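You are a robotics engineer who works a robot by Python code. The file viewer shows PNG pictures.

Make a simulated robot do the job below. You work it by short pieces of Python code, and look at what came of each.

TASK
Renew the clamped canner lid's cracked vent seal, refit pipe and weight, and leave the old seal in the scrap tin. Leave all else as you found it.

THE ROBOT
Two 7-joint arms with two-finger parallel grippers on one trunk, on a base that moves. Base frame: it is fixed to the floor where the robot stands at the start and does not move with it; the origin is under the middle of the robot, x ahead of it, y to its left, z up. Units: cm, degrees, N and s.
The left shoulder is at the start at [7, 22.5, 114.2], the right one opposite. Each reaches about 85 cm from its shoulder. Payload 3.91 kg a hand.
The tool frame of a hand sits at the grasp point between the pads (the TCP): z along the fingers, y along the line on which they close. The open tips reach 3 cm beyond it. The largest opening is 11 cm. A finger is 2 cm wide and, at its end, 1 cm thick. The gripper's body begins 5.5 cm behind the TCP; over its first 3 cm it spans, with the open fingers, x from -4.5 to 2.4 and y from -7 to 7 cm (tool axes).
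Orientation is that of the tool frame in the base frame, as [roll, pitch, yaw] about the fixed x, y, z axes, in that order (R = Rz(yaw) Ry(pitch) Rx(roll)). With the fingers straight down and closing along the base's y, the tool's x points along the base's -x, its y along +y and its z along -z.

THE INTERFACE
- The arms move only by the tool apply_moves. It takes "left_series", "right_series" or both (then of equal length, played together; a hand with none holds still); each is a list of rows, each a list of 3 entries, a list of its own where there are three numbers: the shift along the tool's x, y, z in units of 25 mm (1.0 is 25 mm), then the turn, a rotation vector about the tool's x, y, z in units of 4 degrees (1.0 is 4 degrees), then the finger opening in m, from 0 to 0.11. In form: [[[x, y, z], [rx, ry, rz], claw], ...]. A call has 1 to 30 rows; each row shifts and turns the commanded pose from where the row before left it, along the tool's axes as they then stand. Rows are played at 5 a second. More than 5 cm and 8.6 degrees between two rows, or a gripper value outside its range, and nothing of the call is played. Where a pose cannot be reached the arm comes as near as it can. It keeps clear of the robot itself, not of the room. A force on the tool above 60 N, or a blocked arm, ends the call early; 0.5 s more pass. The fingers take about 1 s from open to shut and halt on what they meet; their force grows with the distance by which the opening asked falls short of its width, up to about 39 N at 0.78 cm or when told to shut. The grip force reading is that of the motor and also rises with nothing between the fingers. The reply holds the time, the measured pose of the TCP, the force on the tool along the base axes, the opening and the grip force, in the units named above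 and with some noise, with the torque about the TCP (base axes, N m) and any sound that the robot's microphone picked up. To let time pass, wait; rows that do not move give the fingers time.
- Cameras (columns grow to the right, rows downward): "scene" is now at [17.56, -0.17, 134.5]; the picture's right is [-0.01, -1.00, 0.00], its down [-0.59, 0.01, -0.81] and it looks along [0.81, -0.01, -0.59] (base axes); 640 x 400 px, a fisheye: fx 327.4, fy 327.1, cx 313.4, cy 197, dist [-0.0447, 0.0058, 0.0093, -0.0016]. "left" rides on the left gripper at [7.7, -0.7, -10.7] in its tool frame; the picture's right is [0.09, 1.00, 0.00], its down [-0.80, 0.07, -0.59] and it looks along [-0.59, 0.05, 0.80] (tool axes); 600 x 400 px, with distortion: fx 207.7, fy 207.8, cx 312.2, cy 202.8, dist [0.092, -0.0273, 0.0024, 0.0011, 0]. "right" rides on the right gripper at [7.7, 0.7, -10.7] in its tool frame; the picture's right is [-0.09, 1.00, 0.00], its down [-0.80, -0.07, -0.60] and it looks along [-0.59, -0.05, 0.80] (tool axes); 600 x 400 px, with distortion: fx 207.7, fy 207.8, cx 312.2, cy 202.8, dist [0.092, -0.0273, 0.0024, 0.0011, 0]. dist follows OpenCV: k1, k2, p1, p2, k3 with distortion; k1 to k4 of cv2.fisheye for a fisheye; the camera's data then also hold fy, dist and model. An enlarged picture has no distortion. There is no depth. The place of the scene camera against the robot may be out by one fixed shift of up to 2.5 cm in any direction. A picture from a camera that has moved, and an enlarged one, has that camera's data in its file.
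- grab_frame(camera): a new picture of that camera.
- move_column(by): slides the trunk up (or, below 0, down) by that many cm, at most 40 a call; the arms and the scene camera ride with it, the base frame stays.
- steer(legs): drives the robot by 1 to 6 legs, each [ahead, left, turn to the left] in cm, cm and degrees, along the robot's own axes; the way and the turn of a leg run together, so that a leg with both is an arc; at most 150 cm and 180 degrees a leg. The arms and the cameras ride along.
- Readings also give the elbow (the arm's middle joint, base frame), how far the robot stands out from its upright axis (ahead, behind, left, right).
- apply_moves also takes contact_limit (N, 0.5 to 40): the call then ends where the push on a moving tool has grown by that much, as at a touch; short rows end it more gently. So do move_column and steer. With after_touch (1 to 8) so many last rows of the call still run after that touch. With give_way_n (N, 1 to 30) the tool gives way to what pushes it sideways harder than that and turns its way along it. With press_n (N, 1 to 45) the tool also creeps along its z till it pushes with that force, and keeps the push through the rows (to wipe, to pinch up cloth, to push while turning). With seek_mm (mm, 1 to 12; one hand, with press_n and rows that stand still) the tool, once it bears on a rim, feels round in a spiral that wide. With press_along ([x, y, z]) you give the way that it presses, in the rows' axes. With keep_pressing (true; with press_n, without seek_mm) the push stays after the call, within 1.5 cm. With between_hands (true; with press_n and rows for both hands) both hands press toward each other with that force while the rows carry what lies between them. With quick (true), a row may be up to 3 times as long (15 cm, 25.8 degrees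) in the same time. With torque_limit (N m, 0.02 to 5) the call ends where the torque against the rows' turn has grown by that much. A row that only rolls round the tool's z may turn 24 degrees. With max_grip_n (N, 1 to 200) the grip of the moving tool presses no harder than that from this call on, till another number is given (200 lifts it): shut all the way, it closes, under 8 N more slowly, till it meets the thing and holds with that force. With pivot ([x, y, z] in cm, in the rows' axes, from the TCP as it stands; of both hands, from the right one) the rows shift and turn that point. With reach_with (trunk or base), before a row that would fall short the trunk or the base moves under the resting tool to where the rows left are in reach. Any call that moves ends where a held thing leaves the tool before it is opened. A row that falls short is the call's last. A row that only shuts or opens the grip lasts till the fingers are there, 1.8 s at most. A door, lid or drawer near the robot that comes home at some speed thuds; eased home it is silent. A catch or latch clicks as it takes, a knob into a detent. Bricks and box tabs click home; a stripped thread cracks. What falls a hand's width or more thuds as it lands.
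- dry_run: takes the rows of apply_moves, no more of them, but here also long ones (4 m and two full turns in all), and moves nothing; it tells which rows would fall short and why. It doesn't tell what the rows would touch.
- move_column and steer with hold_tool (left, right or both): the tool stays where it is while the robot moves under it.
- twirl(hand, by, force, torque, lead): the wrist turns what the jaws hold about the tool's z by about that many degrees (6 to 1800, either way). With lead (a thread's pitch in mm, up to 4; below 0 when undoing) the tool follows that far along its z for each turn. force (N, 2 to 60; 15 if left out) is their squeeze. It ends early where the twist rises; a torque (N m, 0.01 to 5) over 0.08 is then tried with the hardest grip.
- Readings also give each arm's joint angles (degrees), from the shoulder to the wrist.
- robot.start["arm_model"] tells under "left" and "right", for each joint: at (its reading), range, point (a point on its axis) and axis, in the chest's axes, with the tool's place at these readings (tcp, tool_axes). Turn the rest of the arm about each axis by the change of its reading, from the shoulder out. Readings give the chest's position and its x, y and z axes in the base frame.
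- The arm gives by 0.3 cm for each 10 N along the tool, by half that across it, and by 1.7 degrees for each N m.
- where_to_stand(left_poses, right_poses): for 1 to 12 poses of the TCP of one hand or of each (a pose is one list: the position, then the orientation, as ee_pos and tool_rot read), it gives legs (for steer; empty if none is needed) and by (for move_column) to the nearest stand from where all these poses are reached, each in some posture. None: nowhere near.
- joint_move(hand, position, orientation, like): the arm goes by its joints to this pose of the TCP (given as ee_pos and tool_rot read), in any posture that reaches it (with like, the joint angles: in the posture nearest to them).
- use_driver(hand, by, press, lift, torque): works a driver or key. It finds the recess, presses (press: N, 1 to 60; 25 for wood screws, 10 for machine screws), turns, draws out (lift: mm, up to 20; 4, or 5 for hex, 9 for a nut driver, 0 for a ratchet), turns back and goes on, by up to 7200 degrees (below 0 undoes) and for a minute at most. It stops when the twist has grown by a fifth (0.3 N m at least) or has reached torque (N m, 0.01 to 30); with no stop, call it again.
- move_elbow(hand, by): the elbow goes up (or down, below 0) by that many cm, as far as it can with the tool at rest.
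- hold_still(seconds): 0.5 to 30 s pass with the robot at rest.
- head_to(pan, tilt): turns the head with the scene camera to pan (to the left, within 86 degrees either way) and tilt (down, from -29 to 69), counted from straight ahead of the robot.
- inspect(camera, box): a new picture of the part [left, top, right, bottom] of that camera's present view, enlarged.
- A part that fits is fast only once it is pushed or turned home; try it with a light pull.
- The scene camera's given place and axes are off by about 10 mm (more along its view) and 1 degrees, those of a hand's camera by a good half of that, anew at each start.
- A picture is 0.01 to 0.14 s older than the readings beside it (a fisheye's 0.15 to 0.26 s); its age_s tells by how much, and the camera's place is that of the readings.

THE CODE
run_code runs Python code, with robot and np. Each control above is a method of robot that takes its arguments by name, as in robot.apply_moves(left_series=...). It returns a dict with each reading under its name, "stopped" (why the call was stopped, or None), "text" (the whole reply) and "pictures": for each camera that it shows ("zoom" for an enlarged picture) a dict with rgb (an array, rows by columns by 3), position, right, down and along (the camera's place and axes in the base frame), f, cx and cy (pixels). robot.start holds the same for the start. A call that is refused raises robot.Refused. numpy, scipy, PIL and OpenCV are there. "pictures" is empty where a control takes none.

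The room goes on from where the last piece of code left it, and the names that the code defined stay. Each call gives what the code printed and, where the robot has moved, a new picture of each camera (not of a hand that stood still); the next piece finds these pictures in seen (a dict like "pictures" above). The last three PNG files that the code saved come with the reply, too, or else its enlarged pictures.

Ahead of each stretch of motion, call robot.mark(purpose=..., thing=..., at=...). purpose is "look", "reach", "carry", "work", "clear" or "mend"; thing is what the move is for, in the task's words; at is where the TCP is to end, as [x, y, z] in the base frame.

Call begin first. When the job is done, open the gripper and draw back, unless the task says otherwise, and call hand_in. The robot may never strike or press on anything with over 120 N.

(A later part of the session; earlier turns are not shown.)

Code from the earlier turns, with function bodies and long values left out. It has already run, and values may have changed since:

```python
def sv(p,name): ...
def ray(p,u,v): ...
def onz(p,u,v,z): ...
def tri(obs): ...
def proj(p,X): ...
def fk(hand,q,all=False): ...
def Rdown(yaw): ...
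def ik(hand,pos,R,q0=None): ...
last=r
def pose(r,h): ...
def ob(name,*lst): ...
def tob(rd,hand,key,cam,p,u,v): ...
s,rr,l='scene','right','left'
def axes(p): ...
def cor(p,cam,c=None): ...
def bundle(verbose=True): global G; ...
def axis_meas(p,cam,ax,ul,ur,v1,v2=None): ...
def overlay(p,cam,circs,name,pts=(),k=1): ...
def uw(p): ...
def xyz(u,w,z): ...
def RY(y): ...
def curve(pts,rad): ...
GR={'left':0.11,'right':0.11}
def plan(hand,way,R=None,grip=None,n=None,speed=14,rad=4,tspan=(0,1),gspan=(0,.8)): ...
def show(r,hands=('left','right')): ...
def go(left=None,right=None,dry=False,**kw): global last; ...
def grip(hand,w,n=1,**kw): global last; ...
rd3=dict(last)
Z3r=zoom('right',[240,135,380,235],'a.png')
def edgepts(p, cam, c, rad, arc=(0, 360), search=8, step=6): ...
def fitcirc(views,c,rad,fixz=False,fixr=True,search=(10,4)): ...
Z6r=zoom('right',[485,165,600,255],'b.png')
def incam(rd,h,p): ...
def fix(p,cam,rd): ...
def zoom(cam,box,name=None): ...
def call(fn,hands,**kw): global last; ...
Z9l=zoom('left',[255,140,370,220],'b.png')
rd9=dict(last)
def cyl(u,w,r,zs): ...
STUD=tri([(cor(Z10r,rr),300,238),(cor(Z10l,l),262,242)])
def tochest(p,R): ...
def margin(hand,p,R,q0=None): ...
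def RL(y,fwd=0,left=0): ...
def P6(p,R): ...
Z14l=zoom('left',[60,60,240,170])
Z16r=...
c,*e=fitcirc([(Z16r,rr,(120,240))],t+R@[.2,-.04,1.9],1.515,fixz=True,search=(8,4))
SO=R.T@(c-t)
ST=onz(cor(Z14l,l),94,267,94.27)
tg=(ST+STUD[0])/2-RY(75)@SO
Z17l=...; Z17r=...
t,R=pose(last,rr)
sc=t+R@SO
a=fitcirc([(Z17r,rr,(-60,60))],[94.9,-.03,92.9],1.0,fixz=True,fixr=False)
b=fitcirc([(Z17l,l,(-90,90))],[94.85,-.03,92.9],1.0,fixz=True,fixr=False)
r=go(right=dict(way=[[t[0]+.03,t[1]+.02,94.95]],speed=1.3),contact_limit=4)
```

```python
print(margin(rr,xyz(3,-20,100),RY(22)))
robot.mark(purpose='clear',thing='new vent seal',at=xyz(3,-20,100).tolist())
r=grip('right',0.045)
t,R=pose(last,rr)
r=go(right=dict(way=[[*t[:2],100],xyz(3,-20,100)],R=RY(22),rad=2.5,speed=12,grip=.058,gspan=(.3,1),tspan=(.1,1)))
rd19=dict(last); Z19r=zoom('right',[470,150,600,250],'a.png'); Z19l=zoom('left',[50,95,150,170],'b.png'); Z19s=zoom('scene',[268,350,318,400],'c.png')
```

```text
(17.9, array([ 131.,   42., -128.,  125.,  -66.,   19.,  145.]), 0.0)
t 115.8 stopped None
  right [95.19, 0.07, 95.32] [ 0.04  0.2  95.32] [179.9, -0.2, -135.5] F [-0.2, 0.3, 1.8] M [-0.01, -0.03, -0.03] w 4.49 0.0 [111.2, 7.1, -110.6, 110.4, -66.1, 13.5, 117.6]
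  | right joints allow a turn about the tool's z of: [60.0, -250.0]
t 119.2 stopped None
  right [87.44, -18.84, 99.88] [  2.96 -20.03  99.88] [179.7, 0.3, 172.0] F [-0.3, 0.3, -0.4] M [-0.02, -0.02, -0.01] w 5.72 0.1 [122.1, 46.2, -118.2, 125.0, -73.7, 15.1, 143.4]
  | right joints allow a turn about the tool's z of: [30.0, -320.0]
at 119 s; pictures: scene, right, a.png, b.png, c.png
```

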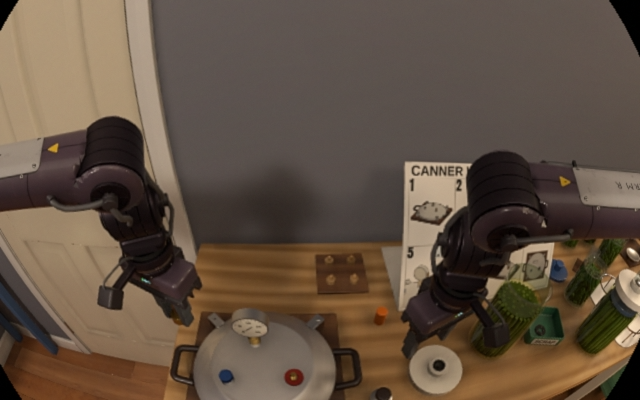

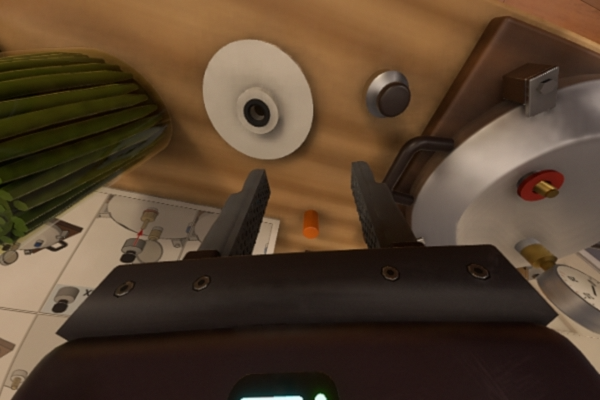

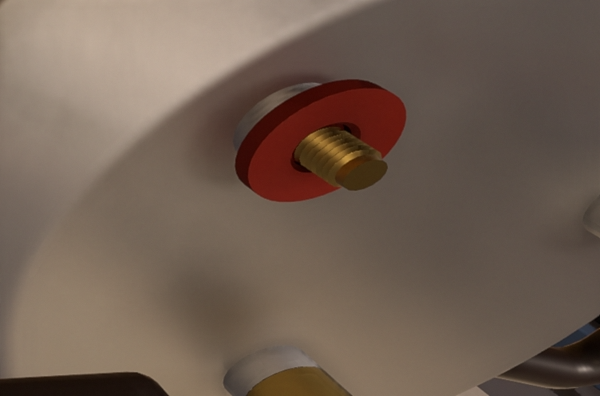

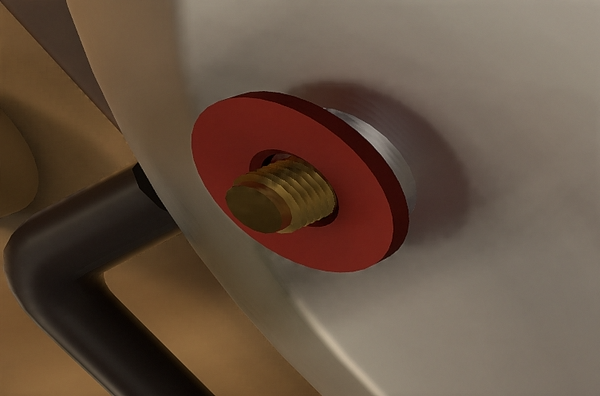

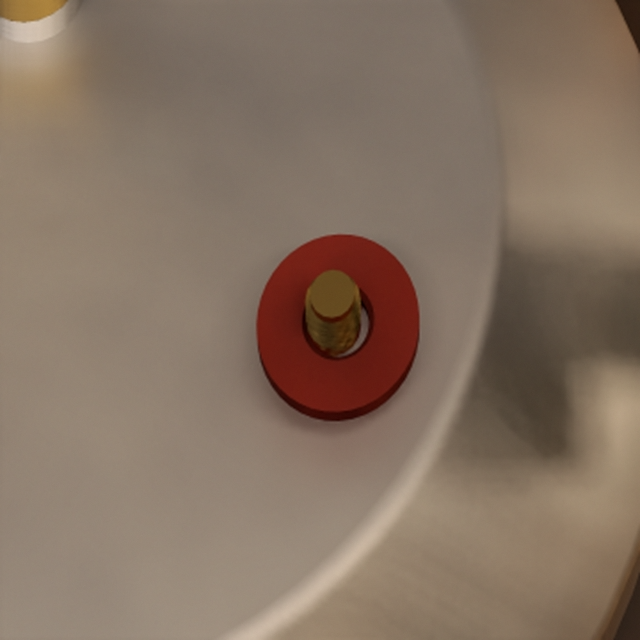

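```python
Zp=zoom('left',[255,140,370,220]); t,R=pose(last,l)
c,*e=fitcirc([(Zp,l,[(100,150),(210,260)])],t+R@[-.07,-.01,1.8],1.35,fixz=True,fixr=False);PO=R.T@(c-t);print(PO,e)
print('stud',onz(cor(Z19l,l),253,209,94.27),onz(cor(Z19r,rr),364,175,94.27))
robot.mark(purpose='carry',thing='vent pipe',at=xyz(0,0,97.2).tolist())
tg=np.array([94.97,-0.05,0])-RY(-25)@PO
A=dict(left=dict(way=[xyz(0,11,101.5),[*tg[:2],100.8],[*tg[:2],98.5]],R=RY(-25),rad=[4,1.8],speed=10))
go(**A,dry=True); r=go(**A)
rd20=dict(last); Z20l=zoom('left',[255,130,370,215],'a.png'); Z20r=zoom('right',[470,150,600,250],'b.png'); Z20s=zoom('scene',[258,330,328,400],'c.png')
```

```text
[-0.04 -0.01  1.8 ] [1.353, 17, 0.006]
stud [94.96 -0.04 94.27] [95.18  0.14 94.27]
12 every row is in reach
t 122.6 stopped None
  left [94.85, 0.02, 98.47] [-0.23 -0.02 98.47] [179.8, -0.2, 124.9] F [0.6, 0.4, -1.3] M [-0.03, -0.02, -0.03] w 2.59 38.6 [116.7, 17.1, -110.3, 118.5, -67.4, 16.7, 165.3]
  | left joints allow a turn about the tool's z of: [360.0, -10.0]
at 123 s; pictures: scene, left, a.png, b.png, c.png
```

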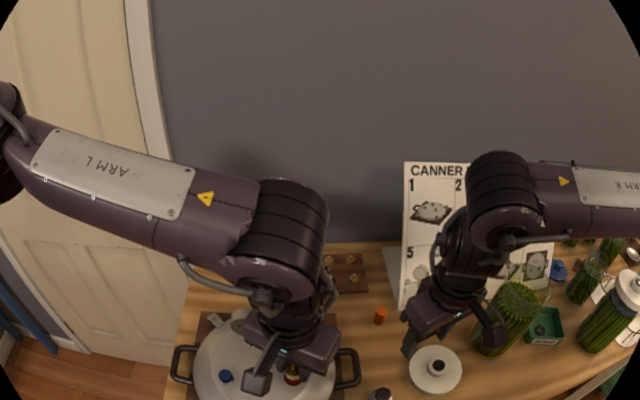

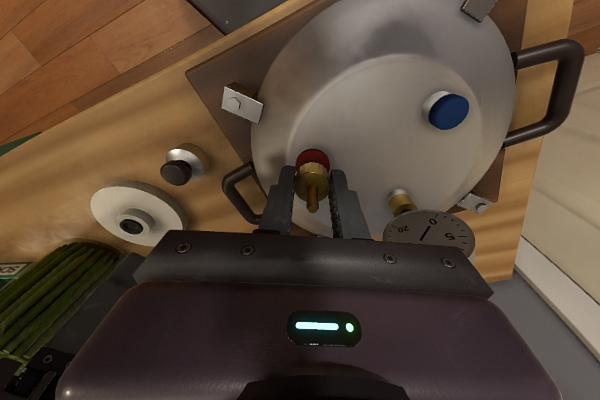

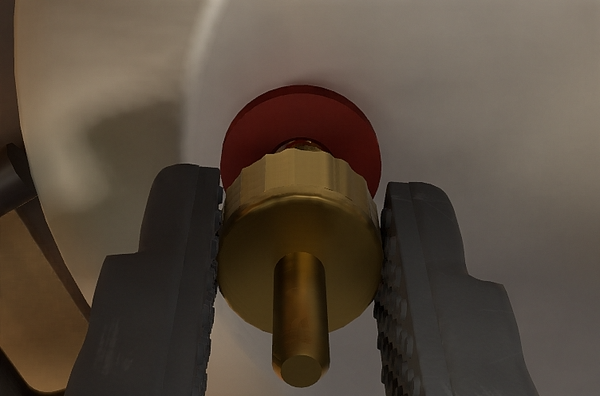

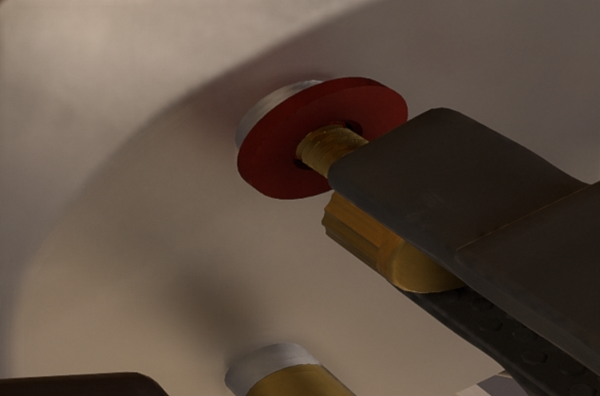

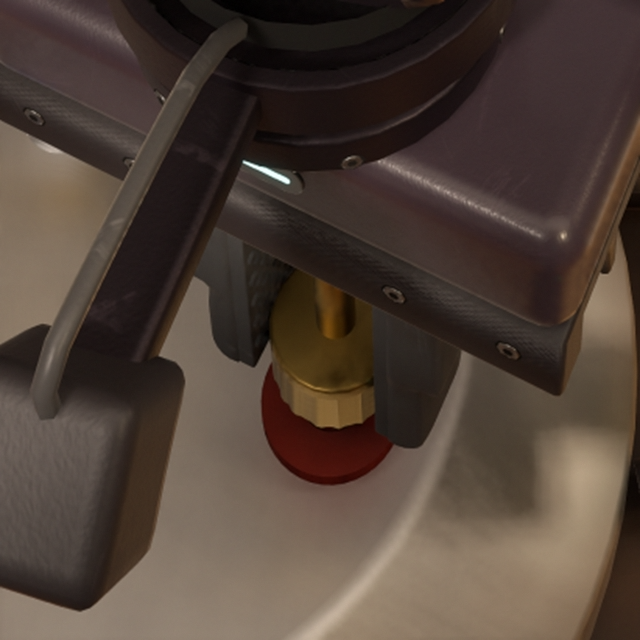

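```python
t,R=pose(last,l)
offs=[]
for p,cam,uv in ((Z19l,l,(253,209)),(Z19r,rr,(364,175)),(Z19s,s,(332,293))):
    st=onz(cor(p,cam),*uv,94.27); se=fitcirc([(p,cam,(100,260))],[*st[:2],93.3],1.515,fixz=True,search=(14,5)); offs.append(se[0]-st); print(cam,st,se,se[0]-st)
se=fitcirc([(Z20l,l,(-75,75))],[94.95,-.1,92.92],1.515,fixz=True,search=(12,4)); print(se)
st=se[0]-np.mean(offs,0); print('stud in tool',R.T@(np.r_[st[:2],94.27]-t),'pipe',PO)
for p,rd,uv in ((Z9l,rd9,(301,346)),(Z20l,rd20,(300,371))):
    t_,R_=pose(rd,l); print('tip',R_.T@(onz(cor(p,l),*uv,t_[2]-1.8+2.75)-t_))
se9=fitcirc([(Z9l,l,(-70,70))],[95.05,-.05,92.92],1.515,fixz=True,search=(12,4)); t_,R_=pose(rd9,l); print('old seal in tool at removal',R_.T@(se9[0]-t_))
```

```text
left [94.96 -0.04 94.27] (array([94.92, -0.05, 93.3 ]), 1.515, 27, 0.005) [-0.04 -0.01 -0.97]
right [95.18  0.14 94.27] (array([95.07,  0.06, 93.3 ]), 1.515, 22, 0.005) [-0.11 -0.08 -0.97]
scene [95.   -0.04 94.27] (array([94.9 , -0.08, 93.3 ]), 1.515, 27, 0.003) [-0.1  -0.04 -0.97]
(array([94.9 ,  0.04, 92.92]), 1.515, 25, 0.004)
stud in tool [-0.04  0.13  4.2 ] pipe [-0.04 -0.01  1.8 ]
tip [ 0.04 -0.   -0.95]
tip [ 0.06 -0.02 -0.95]
old seal in tool at removal [-0.07 -0.01  4.64]
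at 123 s; pictures: none, as the robot has not moved
```

```python
p1=t+R@[0,0.12,0]
r=go(left=dict(way=[[*p1[:2],98.05],[*p1[:2],96.6]],R=RY(-25),speed=1.2,rad=.1),contact_limit=5)
Z21l=zoom('left',[255,140,370,220],'a.png'); Z21r=zoom('right',[470,150,600,250],'b.png'); Z21s=zoom('scene',[258,330,328,400],'c.png')
```

```text
t 124.7 stopped stopped in row 8 (left hand): the force on the tool changed by as much as was asked; the commanded pose now lies on the row's line, as far along as the tool got
  left [94.93, 0.06, 97.02] [-0.18  0.05 97.02] [179.9, -0.1, 124.4] F [-0.6, -0.5, -0.5] M [0.11, 0.0, 0.03] w 2.59 38.6 [115.0, 16.9, -111.6, 118.4, -66.6, 14.4, 164.7]
  | left joints allow a turn about the tool's z of: [350.0, -10.0]
  | stopped in row 8 (left hand): the force on the tool changed by as much as was asked; the commanded pose now lies on the row's line, as far along as the tool got
at 125 s; pictures: scene, left, a.png, b.png, c.png
```

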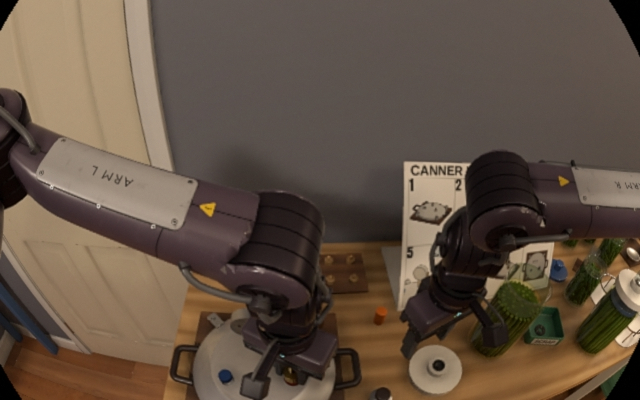

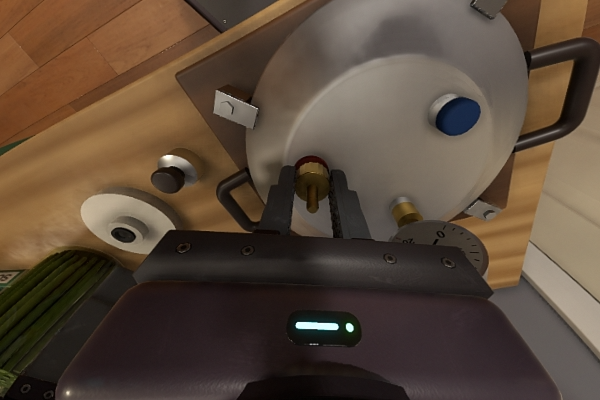

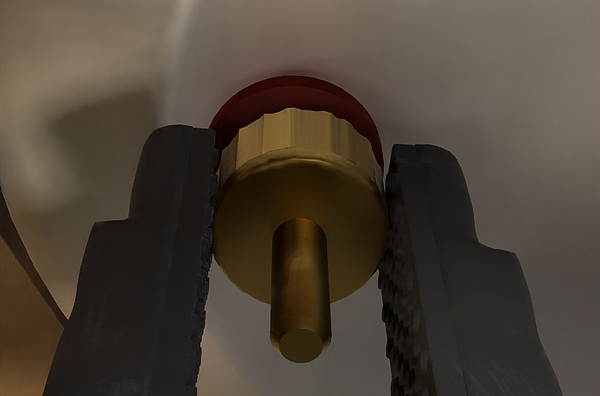

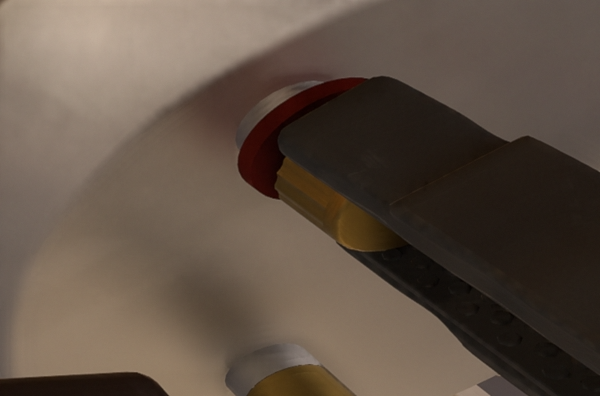

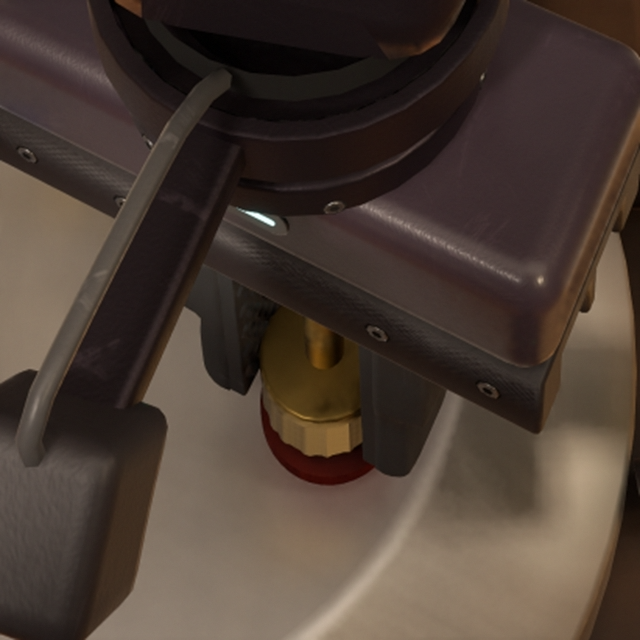

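```python
robot.mark(purpose='work',thing='vent pipe',at=[94.95,0.04,96.55])
r=call('twirl',[l],hand='left',by=1500,force=25,torque=0.6,lead=1.5)
rd22=dict(last);Z22l=zoom('left',[255,140,370,220],'a.png'); Z22r=zoom('right',[470,150,600,250],'b.png'); Z22s=zoom('scene',[258,330,328,400],'c.png')
```

```text
t 171.4 stopped it turns too hard, or the strokes slip, at about 0.37 N m
  left [95.06, 0.06, 96.83] [-0.07  0.12 96.83] [-180.0, -0.4, -92.9] F [-0.2, 0.1, 0.0] M [0.03, -0.02, 0.02] w 4.07 0.1 [99.9, 20.5, -97.6, 116.4, -81.9, 6.1, -56.9]
  | fingers rolled: 1095.0
  | strokes: 8
  | stopped: it turns too hard, or the strokes slip, at about 0.37 N m
at 171 s; pictures: scene, left, a.png, b.png, c.png
```

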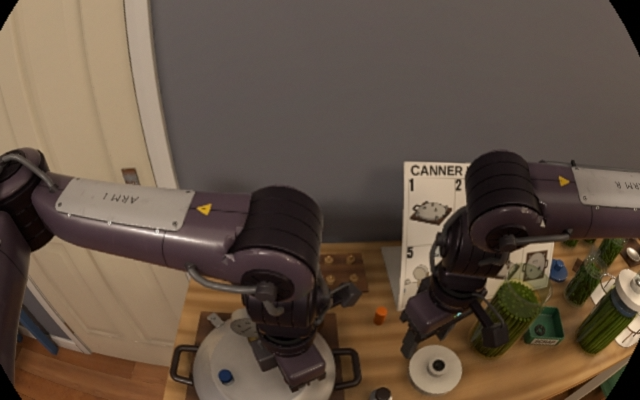

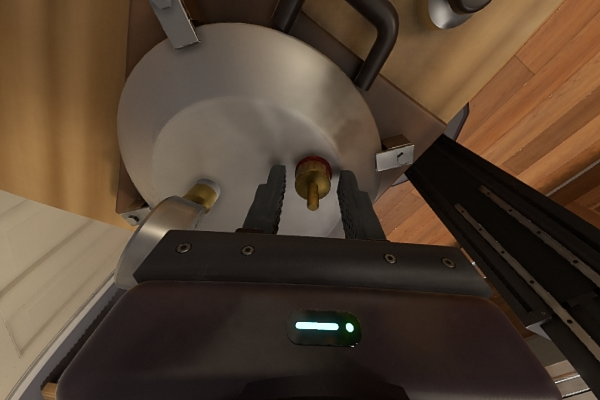

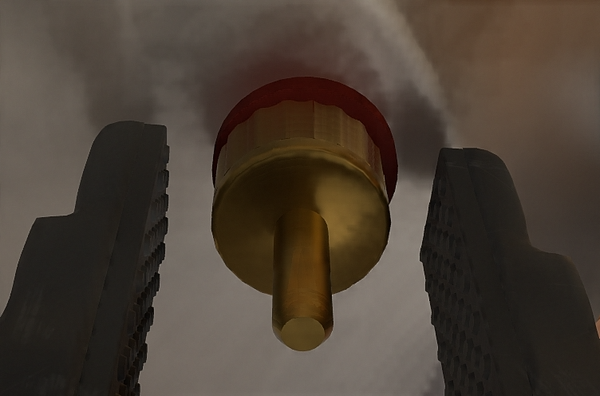

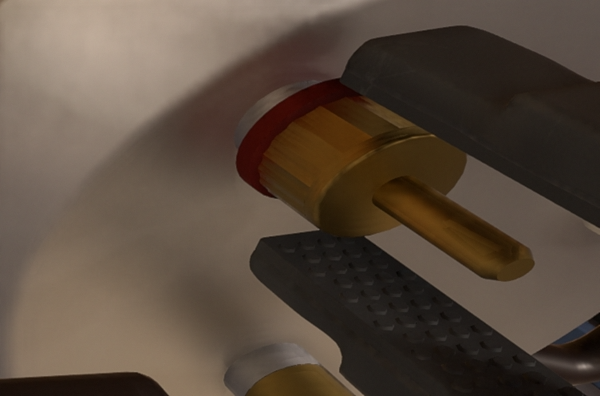

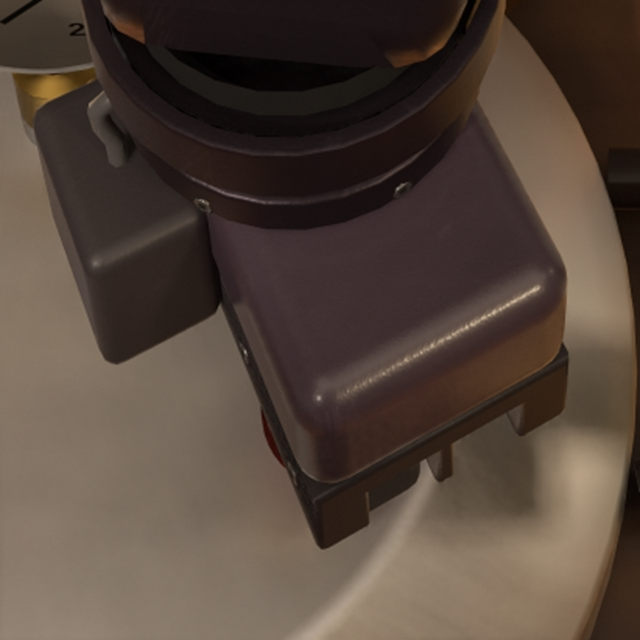

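```python
def tipz(p,cam,ax0,uv,rt=.31):
    b=fitcirc([(p,cam,(-70,70))],[*ax0,92.1],1.05,fixz=True,search=(7,3))
    z=axis_meas(p,cam,b[0],uv[0],uv[0]+.1,uv[1])[0]
    return b,z
b1=tipz(Z6r,rr,(95.06,-.08),(410,299));b2=tipz(Z22r,rr,(95.18,.14),(517,266));b3=tipz(Z19r,rr,(95.18,.14),(364,175));print(b1,b2,b3,sep='\n')
print(tri([(cor(Z22r,rr),517,266),(cor(Z22l,l),303,335)]))
for p,b,n in ((Z6r,b1,'a.png'),(Z22r,b2,'b.png')):
    c=b[0][0]; overlay(p,rr,[(c,1.05),([*c[:2],94.8],1.35),([*c[:2],97.55],.31)],n,k=1.6)
_=zoom('right',[505,160,585,215],'c.png')
```

```text
((array([95.14, -0.04, 92.1 ]), 1.05, 22, 0.001), array([95.13, -0.03, 97.54]))
((array([95.15, -0.04, 92.1 ]), 1.05, 17, 0.005), array([95.09,  0.01, 97.45]))
((array([95.14,  0.1 , 92.1 ]), 1.05, 19, 0.005), array([95.14,  0.1 , 94.31]))
(array([95.05,  0.01, 97.5 ]), [0.04744252577246882, 0.04744252577247593])
at 171 s; pictures: a.png, b.png, c.png
```

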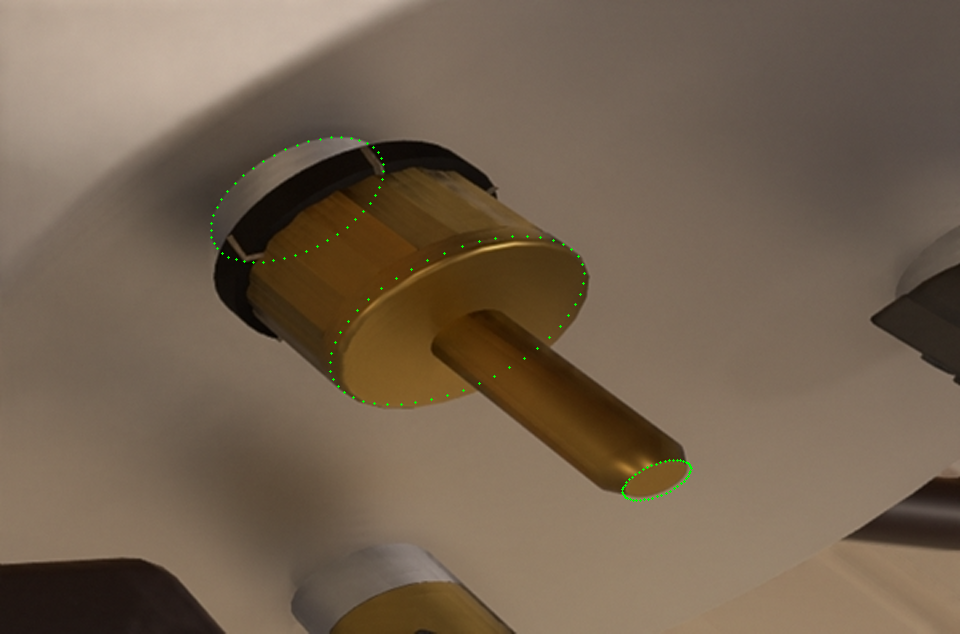

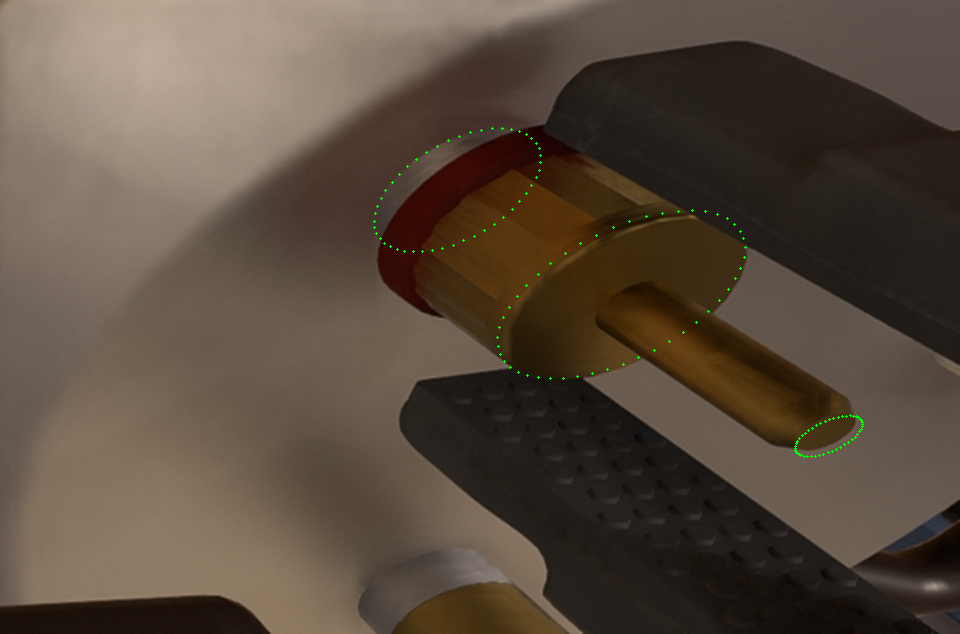

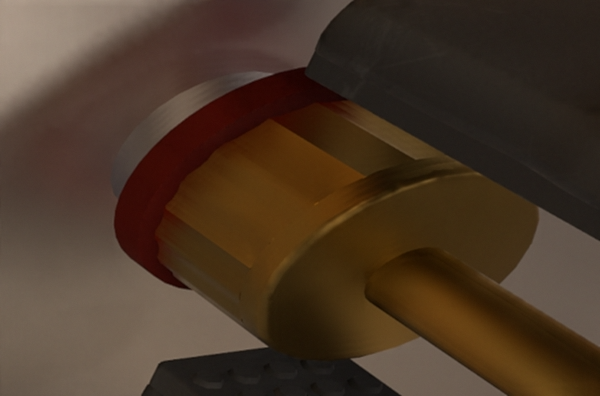

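```python
Wv=zoom('right',[340,60,440,130]); wc=fitcirc([(Wv,rr,[(0,360)])],[85.64,-11.24,87.84],1.9,fixz=True); print(wc); overlay(Wv,rr,[(wc[0],1.9)],'c.png')
WC=(wc[0]+[85.64,-11.24,87.84])/2 if np.linalg.norm(wc[0][:2]-[85.64,-11.24])<.5 else np.array([85.64,-11.24,87.84])
t,R=pose(last,l); GR[l]=0.041
robot.mark(purpose='clear',thing='vent pipe',at=xyz(-1,18,102.5).tolist())
A=dict(left=dict(way=[[*t[:2],103],xyz(-1,18,102.5)],R=RY(-172),rad=2,speed=12,grip=.06,gspan=(0,1),tspan=(.15,1)))
B=dict(right=dict(way=[[*WC[:2],97],[*WC[:2],94]],R=RY(30),rad=3,speed=9))
go(**A,dry=True);go(**B,dry=True)
```

```text
(array([ 85.79, -11.2 ,  87.84]), 1.9, 46, 0.003)
17 every row is in reach
7 every row is in reach
at 171 s; pictures: scene, c.png
```

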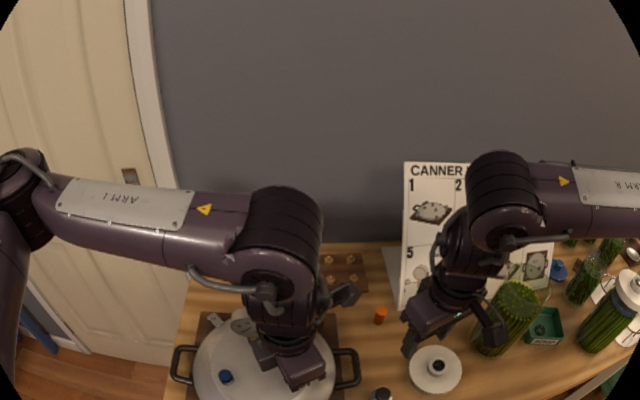

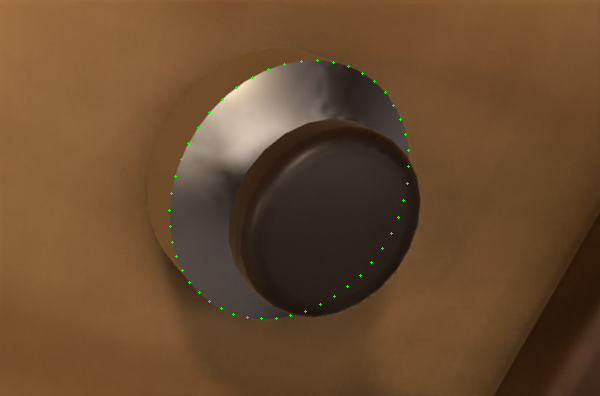

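```python
A=dict(left=dict(way=[[*t[:2],103.5],xyz(-2.5,18,103)],R=RY(-172),rad=2,speed=12,grip=.055,gspan=(0,1),tspan=(.15,1)))
robot.mark(purpose='clear',thing='vent pipe',at=xyz(-2.5,18,103).tolist())
r=go(**A)
if r['stopped'] is None:
    robot.mark(purpose='reach',thing='weight',at=[float(WC[0]),float(WC[1]),89.1])
    r=go(**B)
    rd23=dict(last); Z23r=zoom('right',[240,110,380,203],'a.png'); t,R=pose(last,rr)
    for fz in (True,False):
        c,*e=fitcirc([(Z23r,rr,(-110,110))],WC,1.9,fixz=fz,search=(14,5));print(c,e,R.T@(c-t))
    Z23l=zoom('left',[400,90,600,240],'b.png')
```

```text
t 175.8 stopped None
  left [101.99, 16.72, 102.81] [ -2.56  17.99 102.81] [179.7, 0.1, -22.6] F [-0.2, 0.0, -0.2] M [0.02, 0.01, 0.01] w 5.49 0.1 [134.6, 54.9, -122.0, 137.4, -76.0, 20.7, -4.2]
  | left joints allow a turn about the tool's z of: [170.0, -170.0]
t 177.5 stopped None
  right [85.88, -11.45, 93.98] [ -2.14 -14.46  93.98] [-179.9, -0.2, 179.7] F [0.6, 1.2, 0.5] M [0.03, 0.02, 0.02] w 5.72 0.0 [113.5, 35.3, -118.2, 130.7, -67.2, 5.5, 151.9]
  | right joints allow a turn about the tool's z of: [20.0, -330.0]
[ 85.8  -11.3   87.84] [1.9, 37, 0.003] [0.06 0.16 6.14]
[ 85.79 -11.3   87.86] [1.9, 37, 0.001] [0.07 0.16 6.12]
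at 178 s; pictures: scene, right, left, a.png, b.png
```

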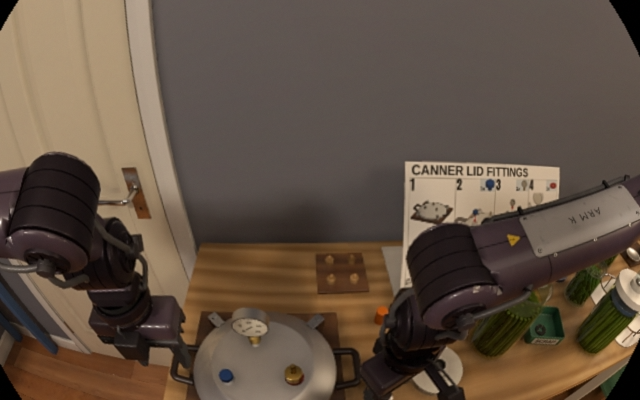

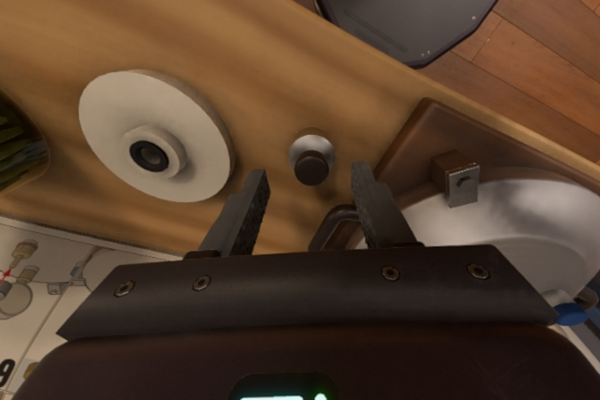

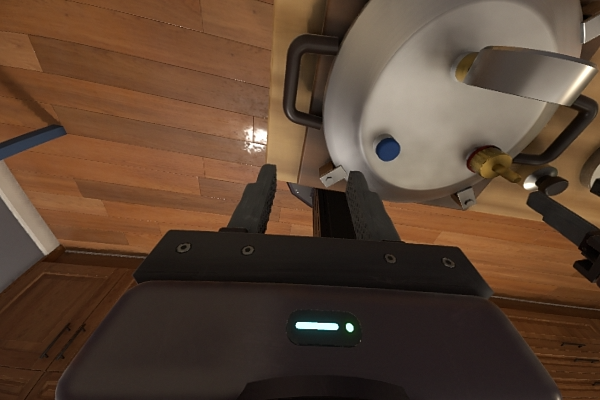

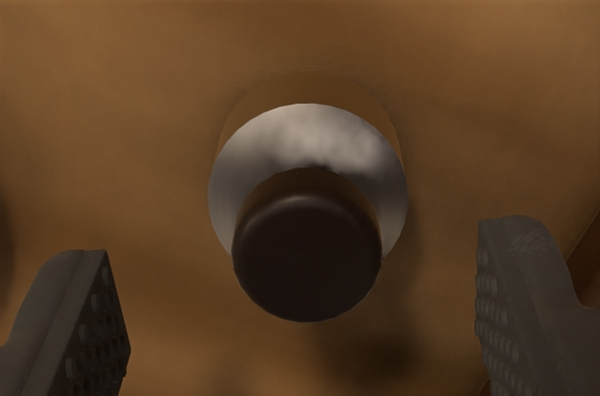

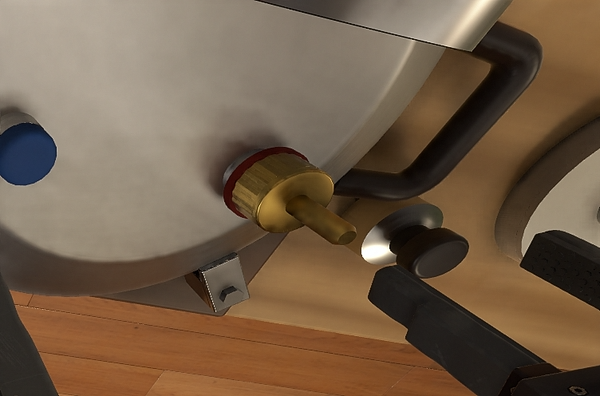

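```python
r=go(right=dict(way=[[85.8,-11.3,89.1]],R=RY(30),speed=5))
r=grip('right',0.0,max_grip_n=200)
rd24=dict(last); Z24r=zoom('right',[240,135,380,235],'a.png'); t,R=pose(last,rr)
c,*e=fitcirc([(Z24r,rr,(-70,70))],t+R@[0,0,1.25],1.9,fixz=True,search=(14,5));WO=R.T@(c-t);print(c,e,WO)
t3,R3=pose(rd3,rr);c,*e=fitcirc([(Z3r,rr,(-70,70))],[95.05,-.05,97.55],1.9,fixz=True,search=(14,5));print('first grasp',R3.T@(c-t3),e)
_=zoom('left',[500,140,600,225],'b.png')
```

```text
t 179.2 stopped None
  right [85.55, -11.03, 89.01] [ -2.64 -14.26  89.01] [180.0, -0.2, 179.7] F [0.5, 0.7, 0.9] M [0.07, -0.01, -0.03] w 5.72 0.1 [106.3, 33.0, -121.9, 127.3, -63.8, -2.5, 150.1]
  | right joints allow a turn about the tool's z of: [20.0, -330.0]
t 180.4 stopped None
  right [85.57, -11.01, 88.99] [ -2.63 -14.23  88.99] [179.9, 0.0, 179.4] F [0.0, -0.2, -0.2] M [-0.01, -0.01, 0.0] w 3.67 38.8 [106.2, 33.2, -121.8, 127.4, -63.7, -2.6, 150.0]
  | right joints allow a turn about the tool's z of: [20.0, -330.0]
[ 85.65 -11.02  87.74] [1.9, 21, 0.004] [-0.08 -0.01  1.25]
first grasp [-0.02 -0.01  1.41] [1.9, 23, 0.004]
at 180 s; pictures: scene, right, a.png, b.png
```

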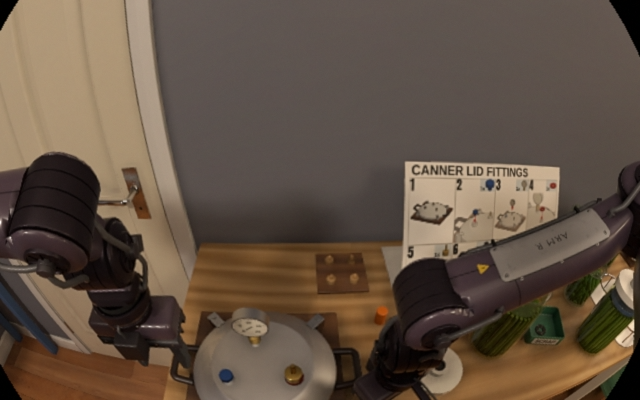

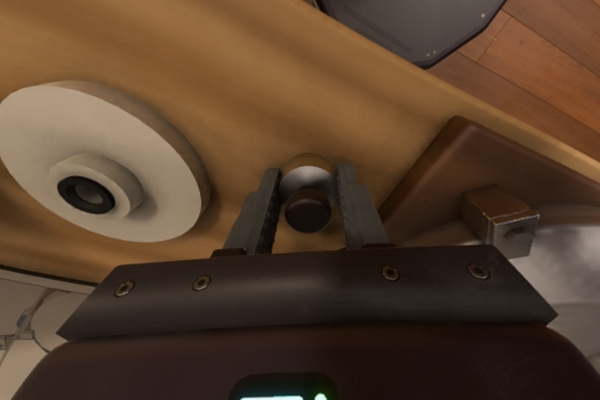

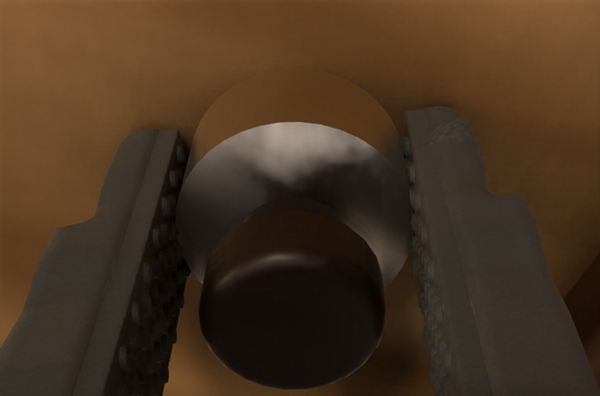

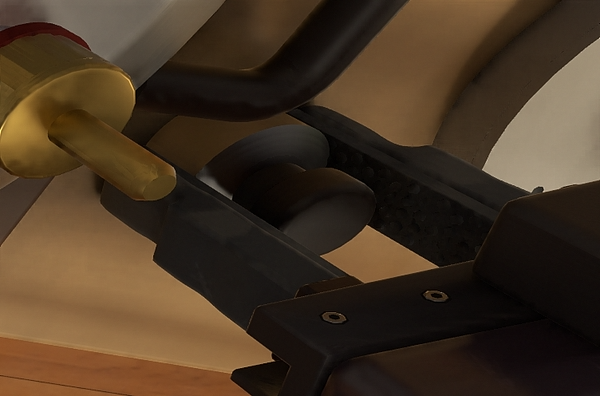

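```python
robot.mark(purpose='carry',thing='weight',at=[95.0,0.0,98.8])
tg=np.array([95.05,-0.02,0])-RY(35)@WO
A=dict(right=dict(way=[[*t[:2],102.6],[*tg[:2],102.8],[*tg[:2],101.9]],R=RY(35),rad=[7,.8],speed=7))
go(**A,dry=True); r=go(**A)
rd25=dict(last); Z25r=zoom('right',[240,120,380,235],'a.png'); Z25l=zoom('left',[450,130,580,230],'b.png'); Z25s=zoom('scene',[258,330,328,400],'c.png')
```

```text
20 every row is in reach
t 185.5 stopped None
  right [94.92, -0.27, 102.02] [ -0.02  -0.23 102.02] [-179.9, 0.2, -175.3] F [0.5, 0.2, -1.1] M [-0.03, -0.05, -0.03] w 3.67 38.6 [118.4, 10.3, -104.6, 112.2, -70.8, 22.0, 157.1]
  | right joints allow a turn about the tool's z of: [20.0, -350.0]
at 186 s; pictures: scene, right, a.png, b.png, c.png
```

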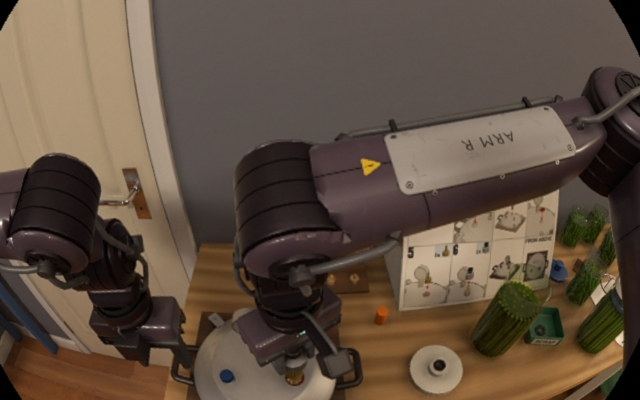

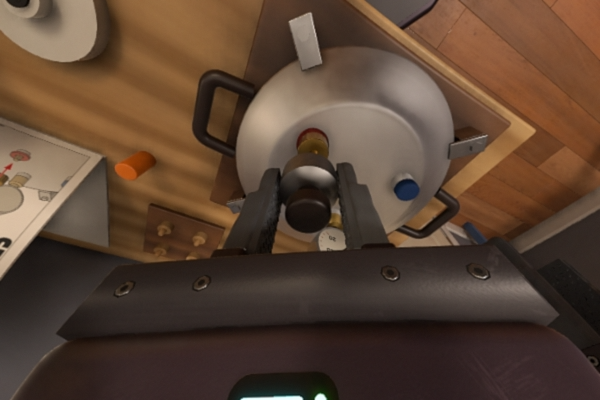

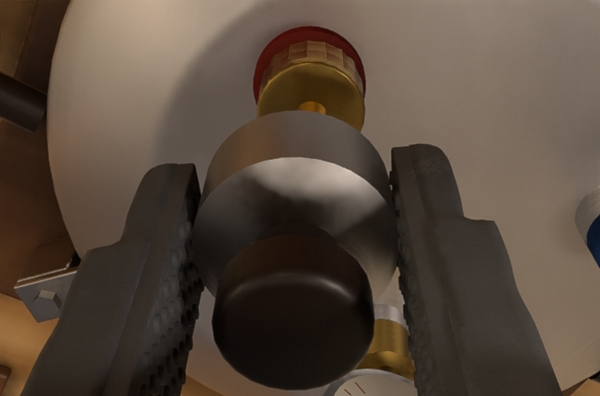

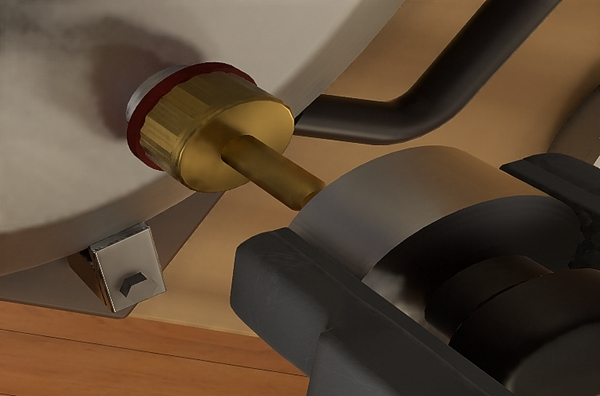

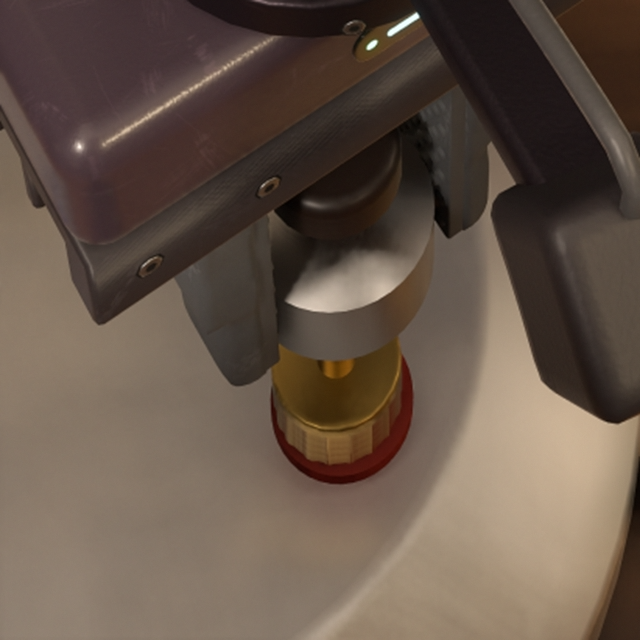

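```python
t,R=pose(last,rr); wz=t[2]-1.25; D=[]
for p,cam,aw,an,nm in ((Z25r,rr,(-70,70),(-75,75),'a.png'),(Z25l,l,(-70,15),(-80,80),'b.png'),(Z25s,s,(-20,80),(-80,80),'c.png')):
    w_=fitcirc([(p,cam,aw)],t+R@WO,1.9,fixz=True,search=(14,5)); se=fitcirc([(p,cam,an)],[94.97,-.05,92.92],1.515,fixz=True,search=(7,3))
    print(cam,w_,se,se[0]-np.mean(offs,0)-w_[0])
    ax_=se[0]-np.mean(offs,0)
    overlay(p,cam,[(w_[0],1.9),(se[0],1.515),([*ax_[:2],94.77],1.35),([*ax_[:2],94.85],.4)],nm,k=1.5)
```

```text
right (array([ 95.  ,  -0.27, 100.77]), 1.9, 23, 0.003) (array([94.88, -0.07, 92.92]), 1.515, 25, 0.005) [-0.04  0.24 -6.88]
left (array([ 95.02,  -0.38, 100.77]), 1.9, 14, 0.001) (array([94.88, -0.12, 92.92]), 1.515, 27, 0.005) [-0.06  0.31 -6.88]
scene (array([ 95.12,  -0.19, 100.77]), 1.9, 16, 0.002) (array([94.92, -0.09, 92.92]), 1.515, 27, 0.004) [-0.11  0.15 -6.88]
at 186 s; pictures: a.png, b.png, c.png
```

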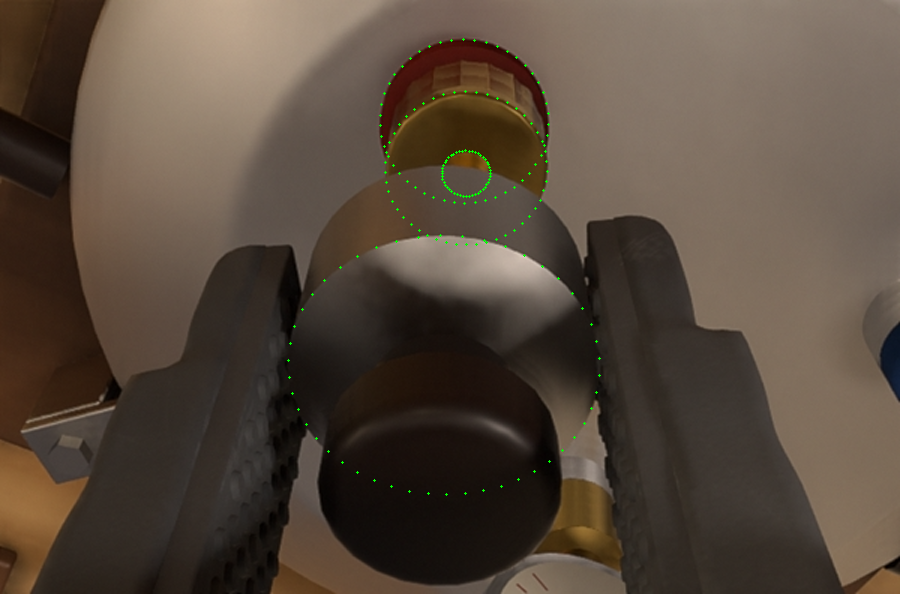

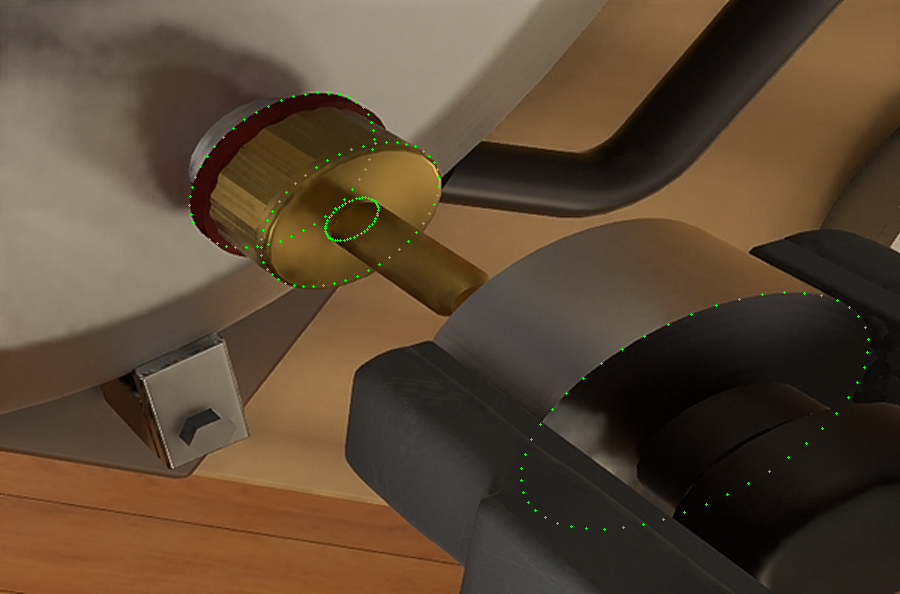

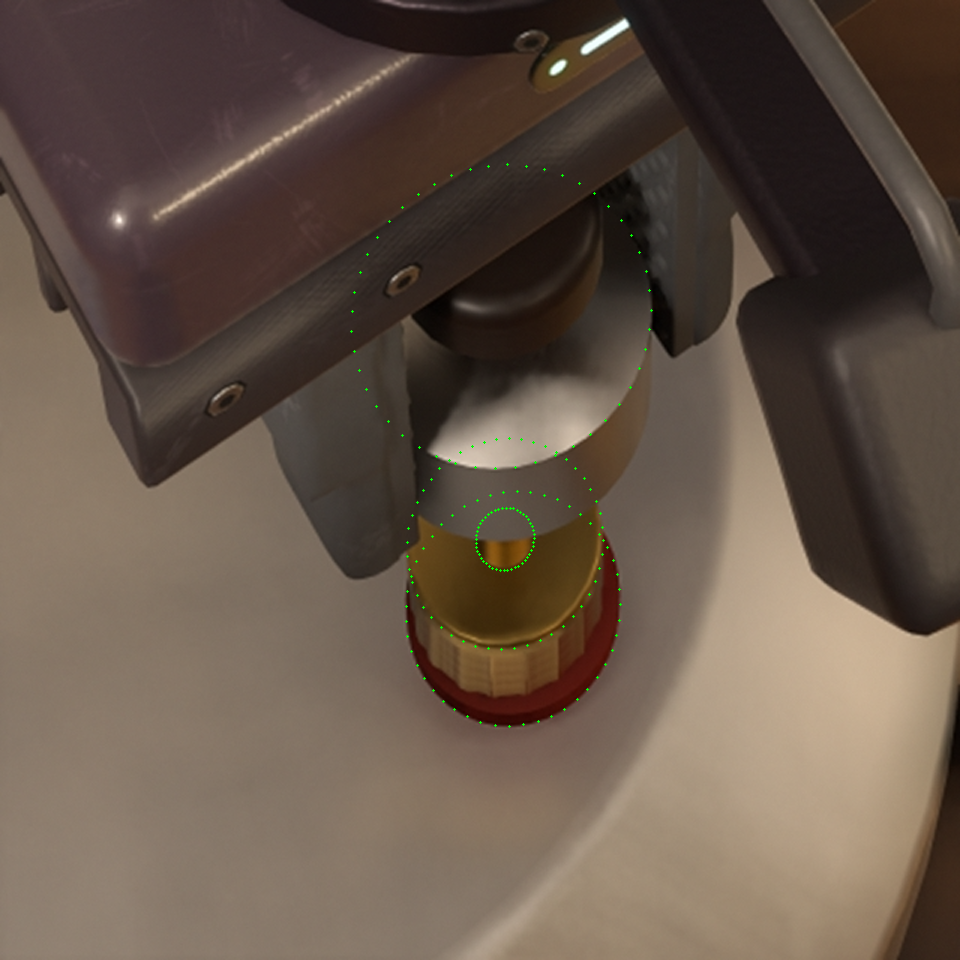

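```python
aim=t[:2]+[-0.05,0.23]
r=go(right=dict(way=[[*aim,101.25]],R=RY(35),speed=2))
t1,_=pose(last,rr); print(t1[:2]-aim)
r=go(right=dict(way=[[*(aim*.7+t1[:2]*.3),100.95],[*(aim*.7+t1[:2]*.3),98.3]],speed=1.4,rad=.1),contact_limit=6)
rd26=dict(last); Z26r=zoom('right',[240,135,380,235],'a.png'); Z26l=zoom('left',[450,130,580,230],'b.png'); Z26s=zoom('scene',[258,330,328,400],'c.png')
```

```text
t 186.7 stopped None
  right [95.02, -0.09, 101.32] [ -0.03  -0.03 101.32] [-179.9, 0.2, -175.3] F [0.6, 0.8, -1.7] M [0.02, 0.0, 0.0] w 3.67 39.0 [117.6, 9.6, -104.9, 112.1, -70.4, 21.0, 157.6]
  | right joints allow a turn about the tool's z of: [10.0, -340.0]
[ 0.15 -0.05]
t 189.5 stopped stopped in row 12 (right hand): the force on the tool changed by as much as was asked; the commanded pose now lies on the row's line, as far along as the tool got
  right [95.0, 0.12, 98.8] [-0.15  0.14 98.8 ] [-179.7, 0.3, -175.4] F [0.3, 1.1, -1.5] M [-0.03, 0.02, 0.0] w 3.67 39.1 [115.4, 8.6, -107.6, 112.1, -68.1, 17.7, 158.2]
  | right joints allow a turn about the tool's z of: [20.0, -310.0]
  | stopped in row 12 (right hand): the force on the tool changed by as much as was asked; the commanded pose now lies on the row's line, as far along as the tool got
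at 190 s; pictures: scene, right, a.png, b.png, c.png
```

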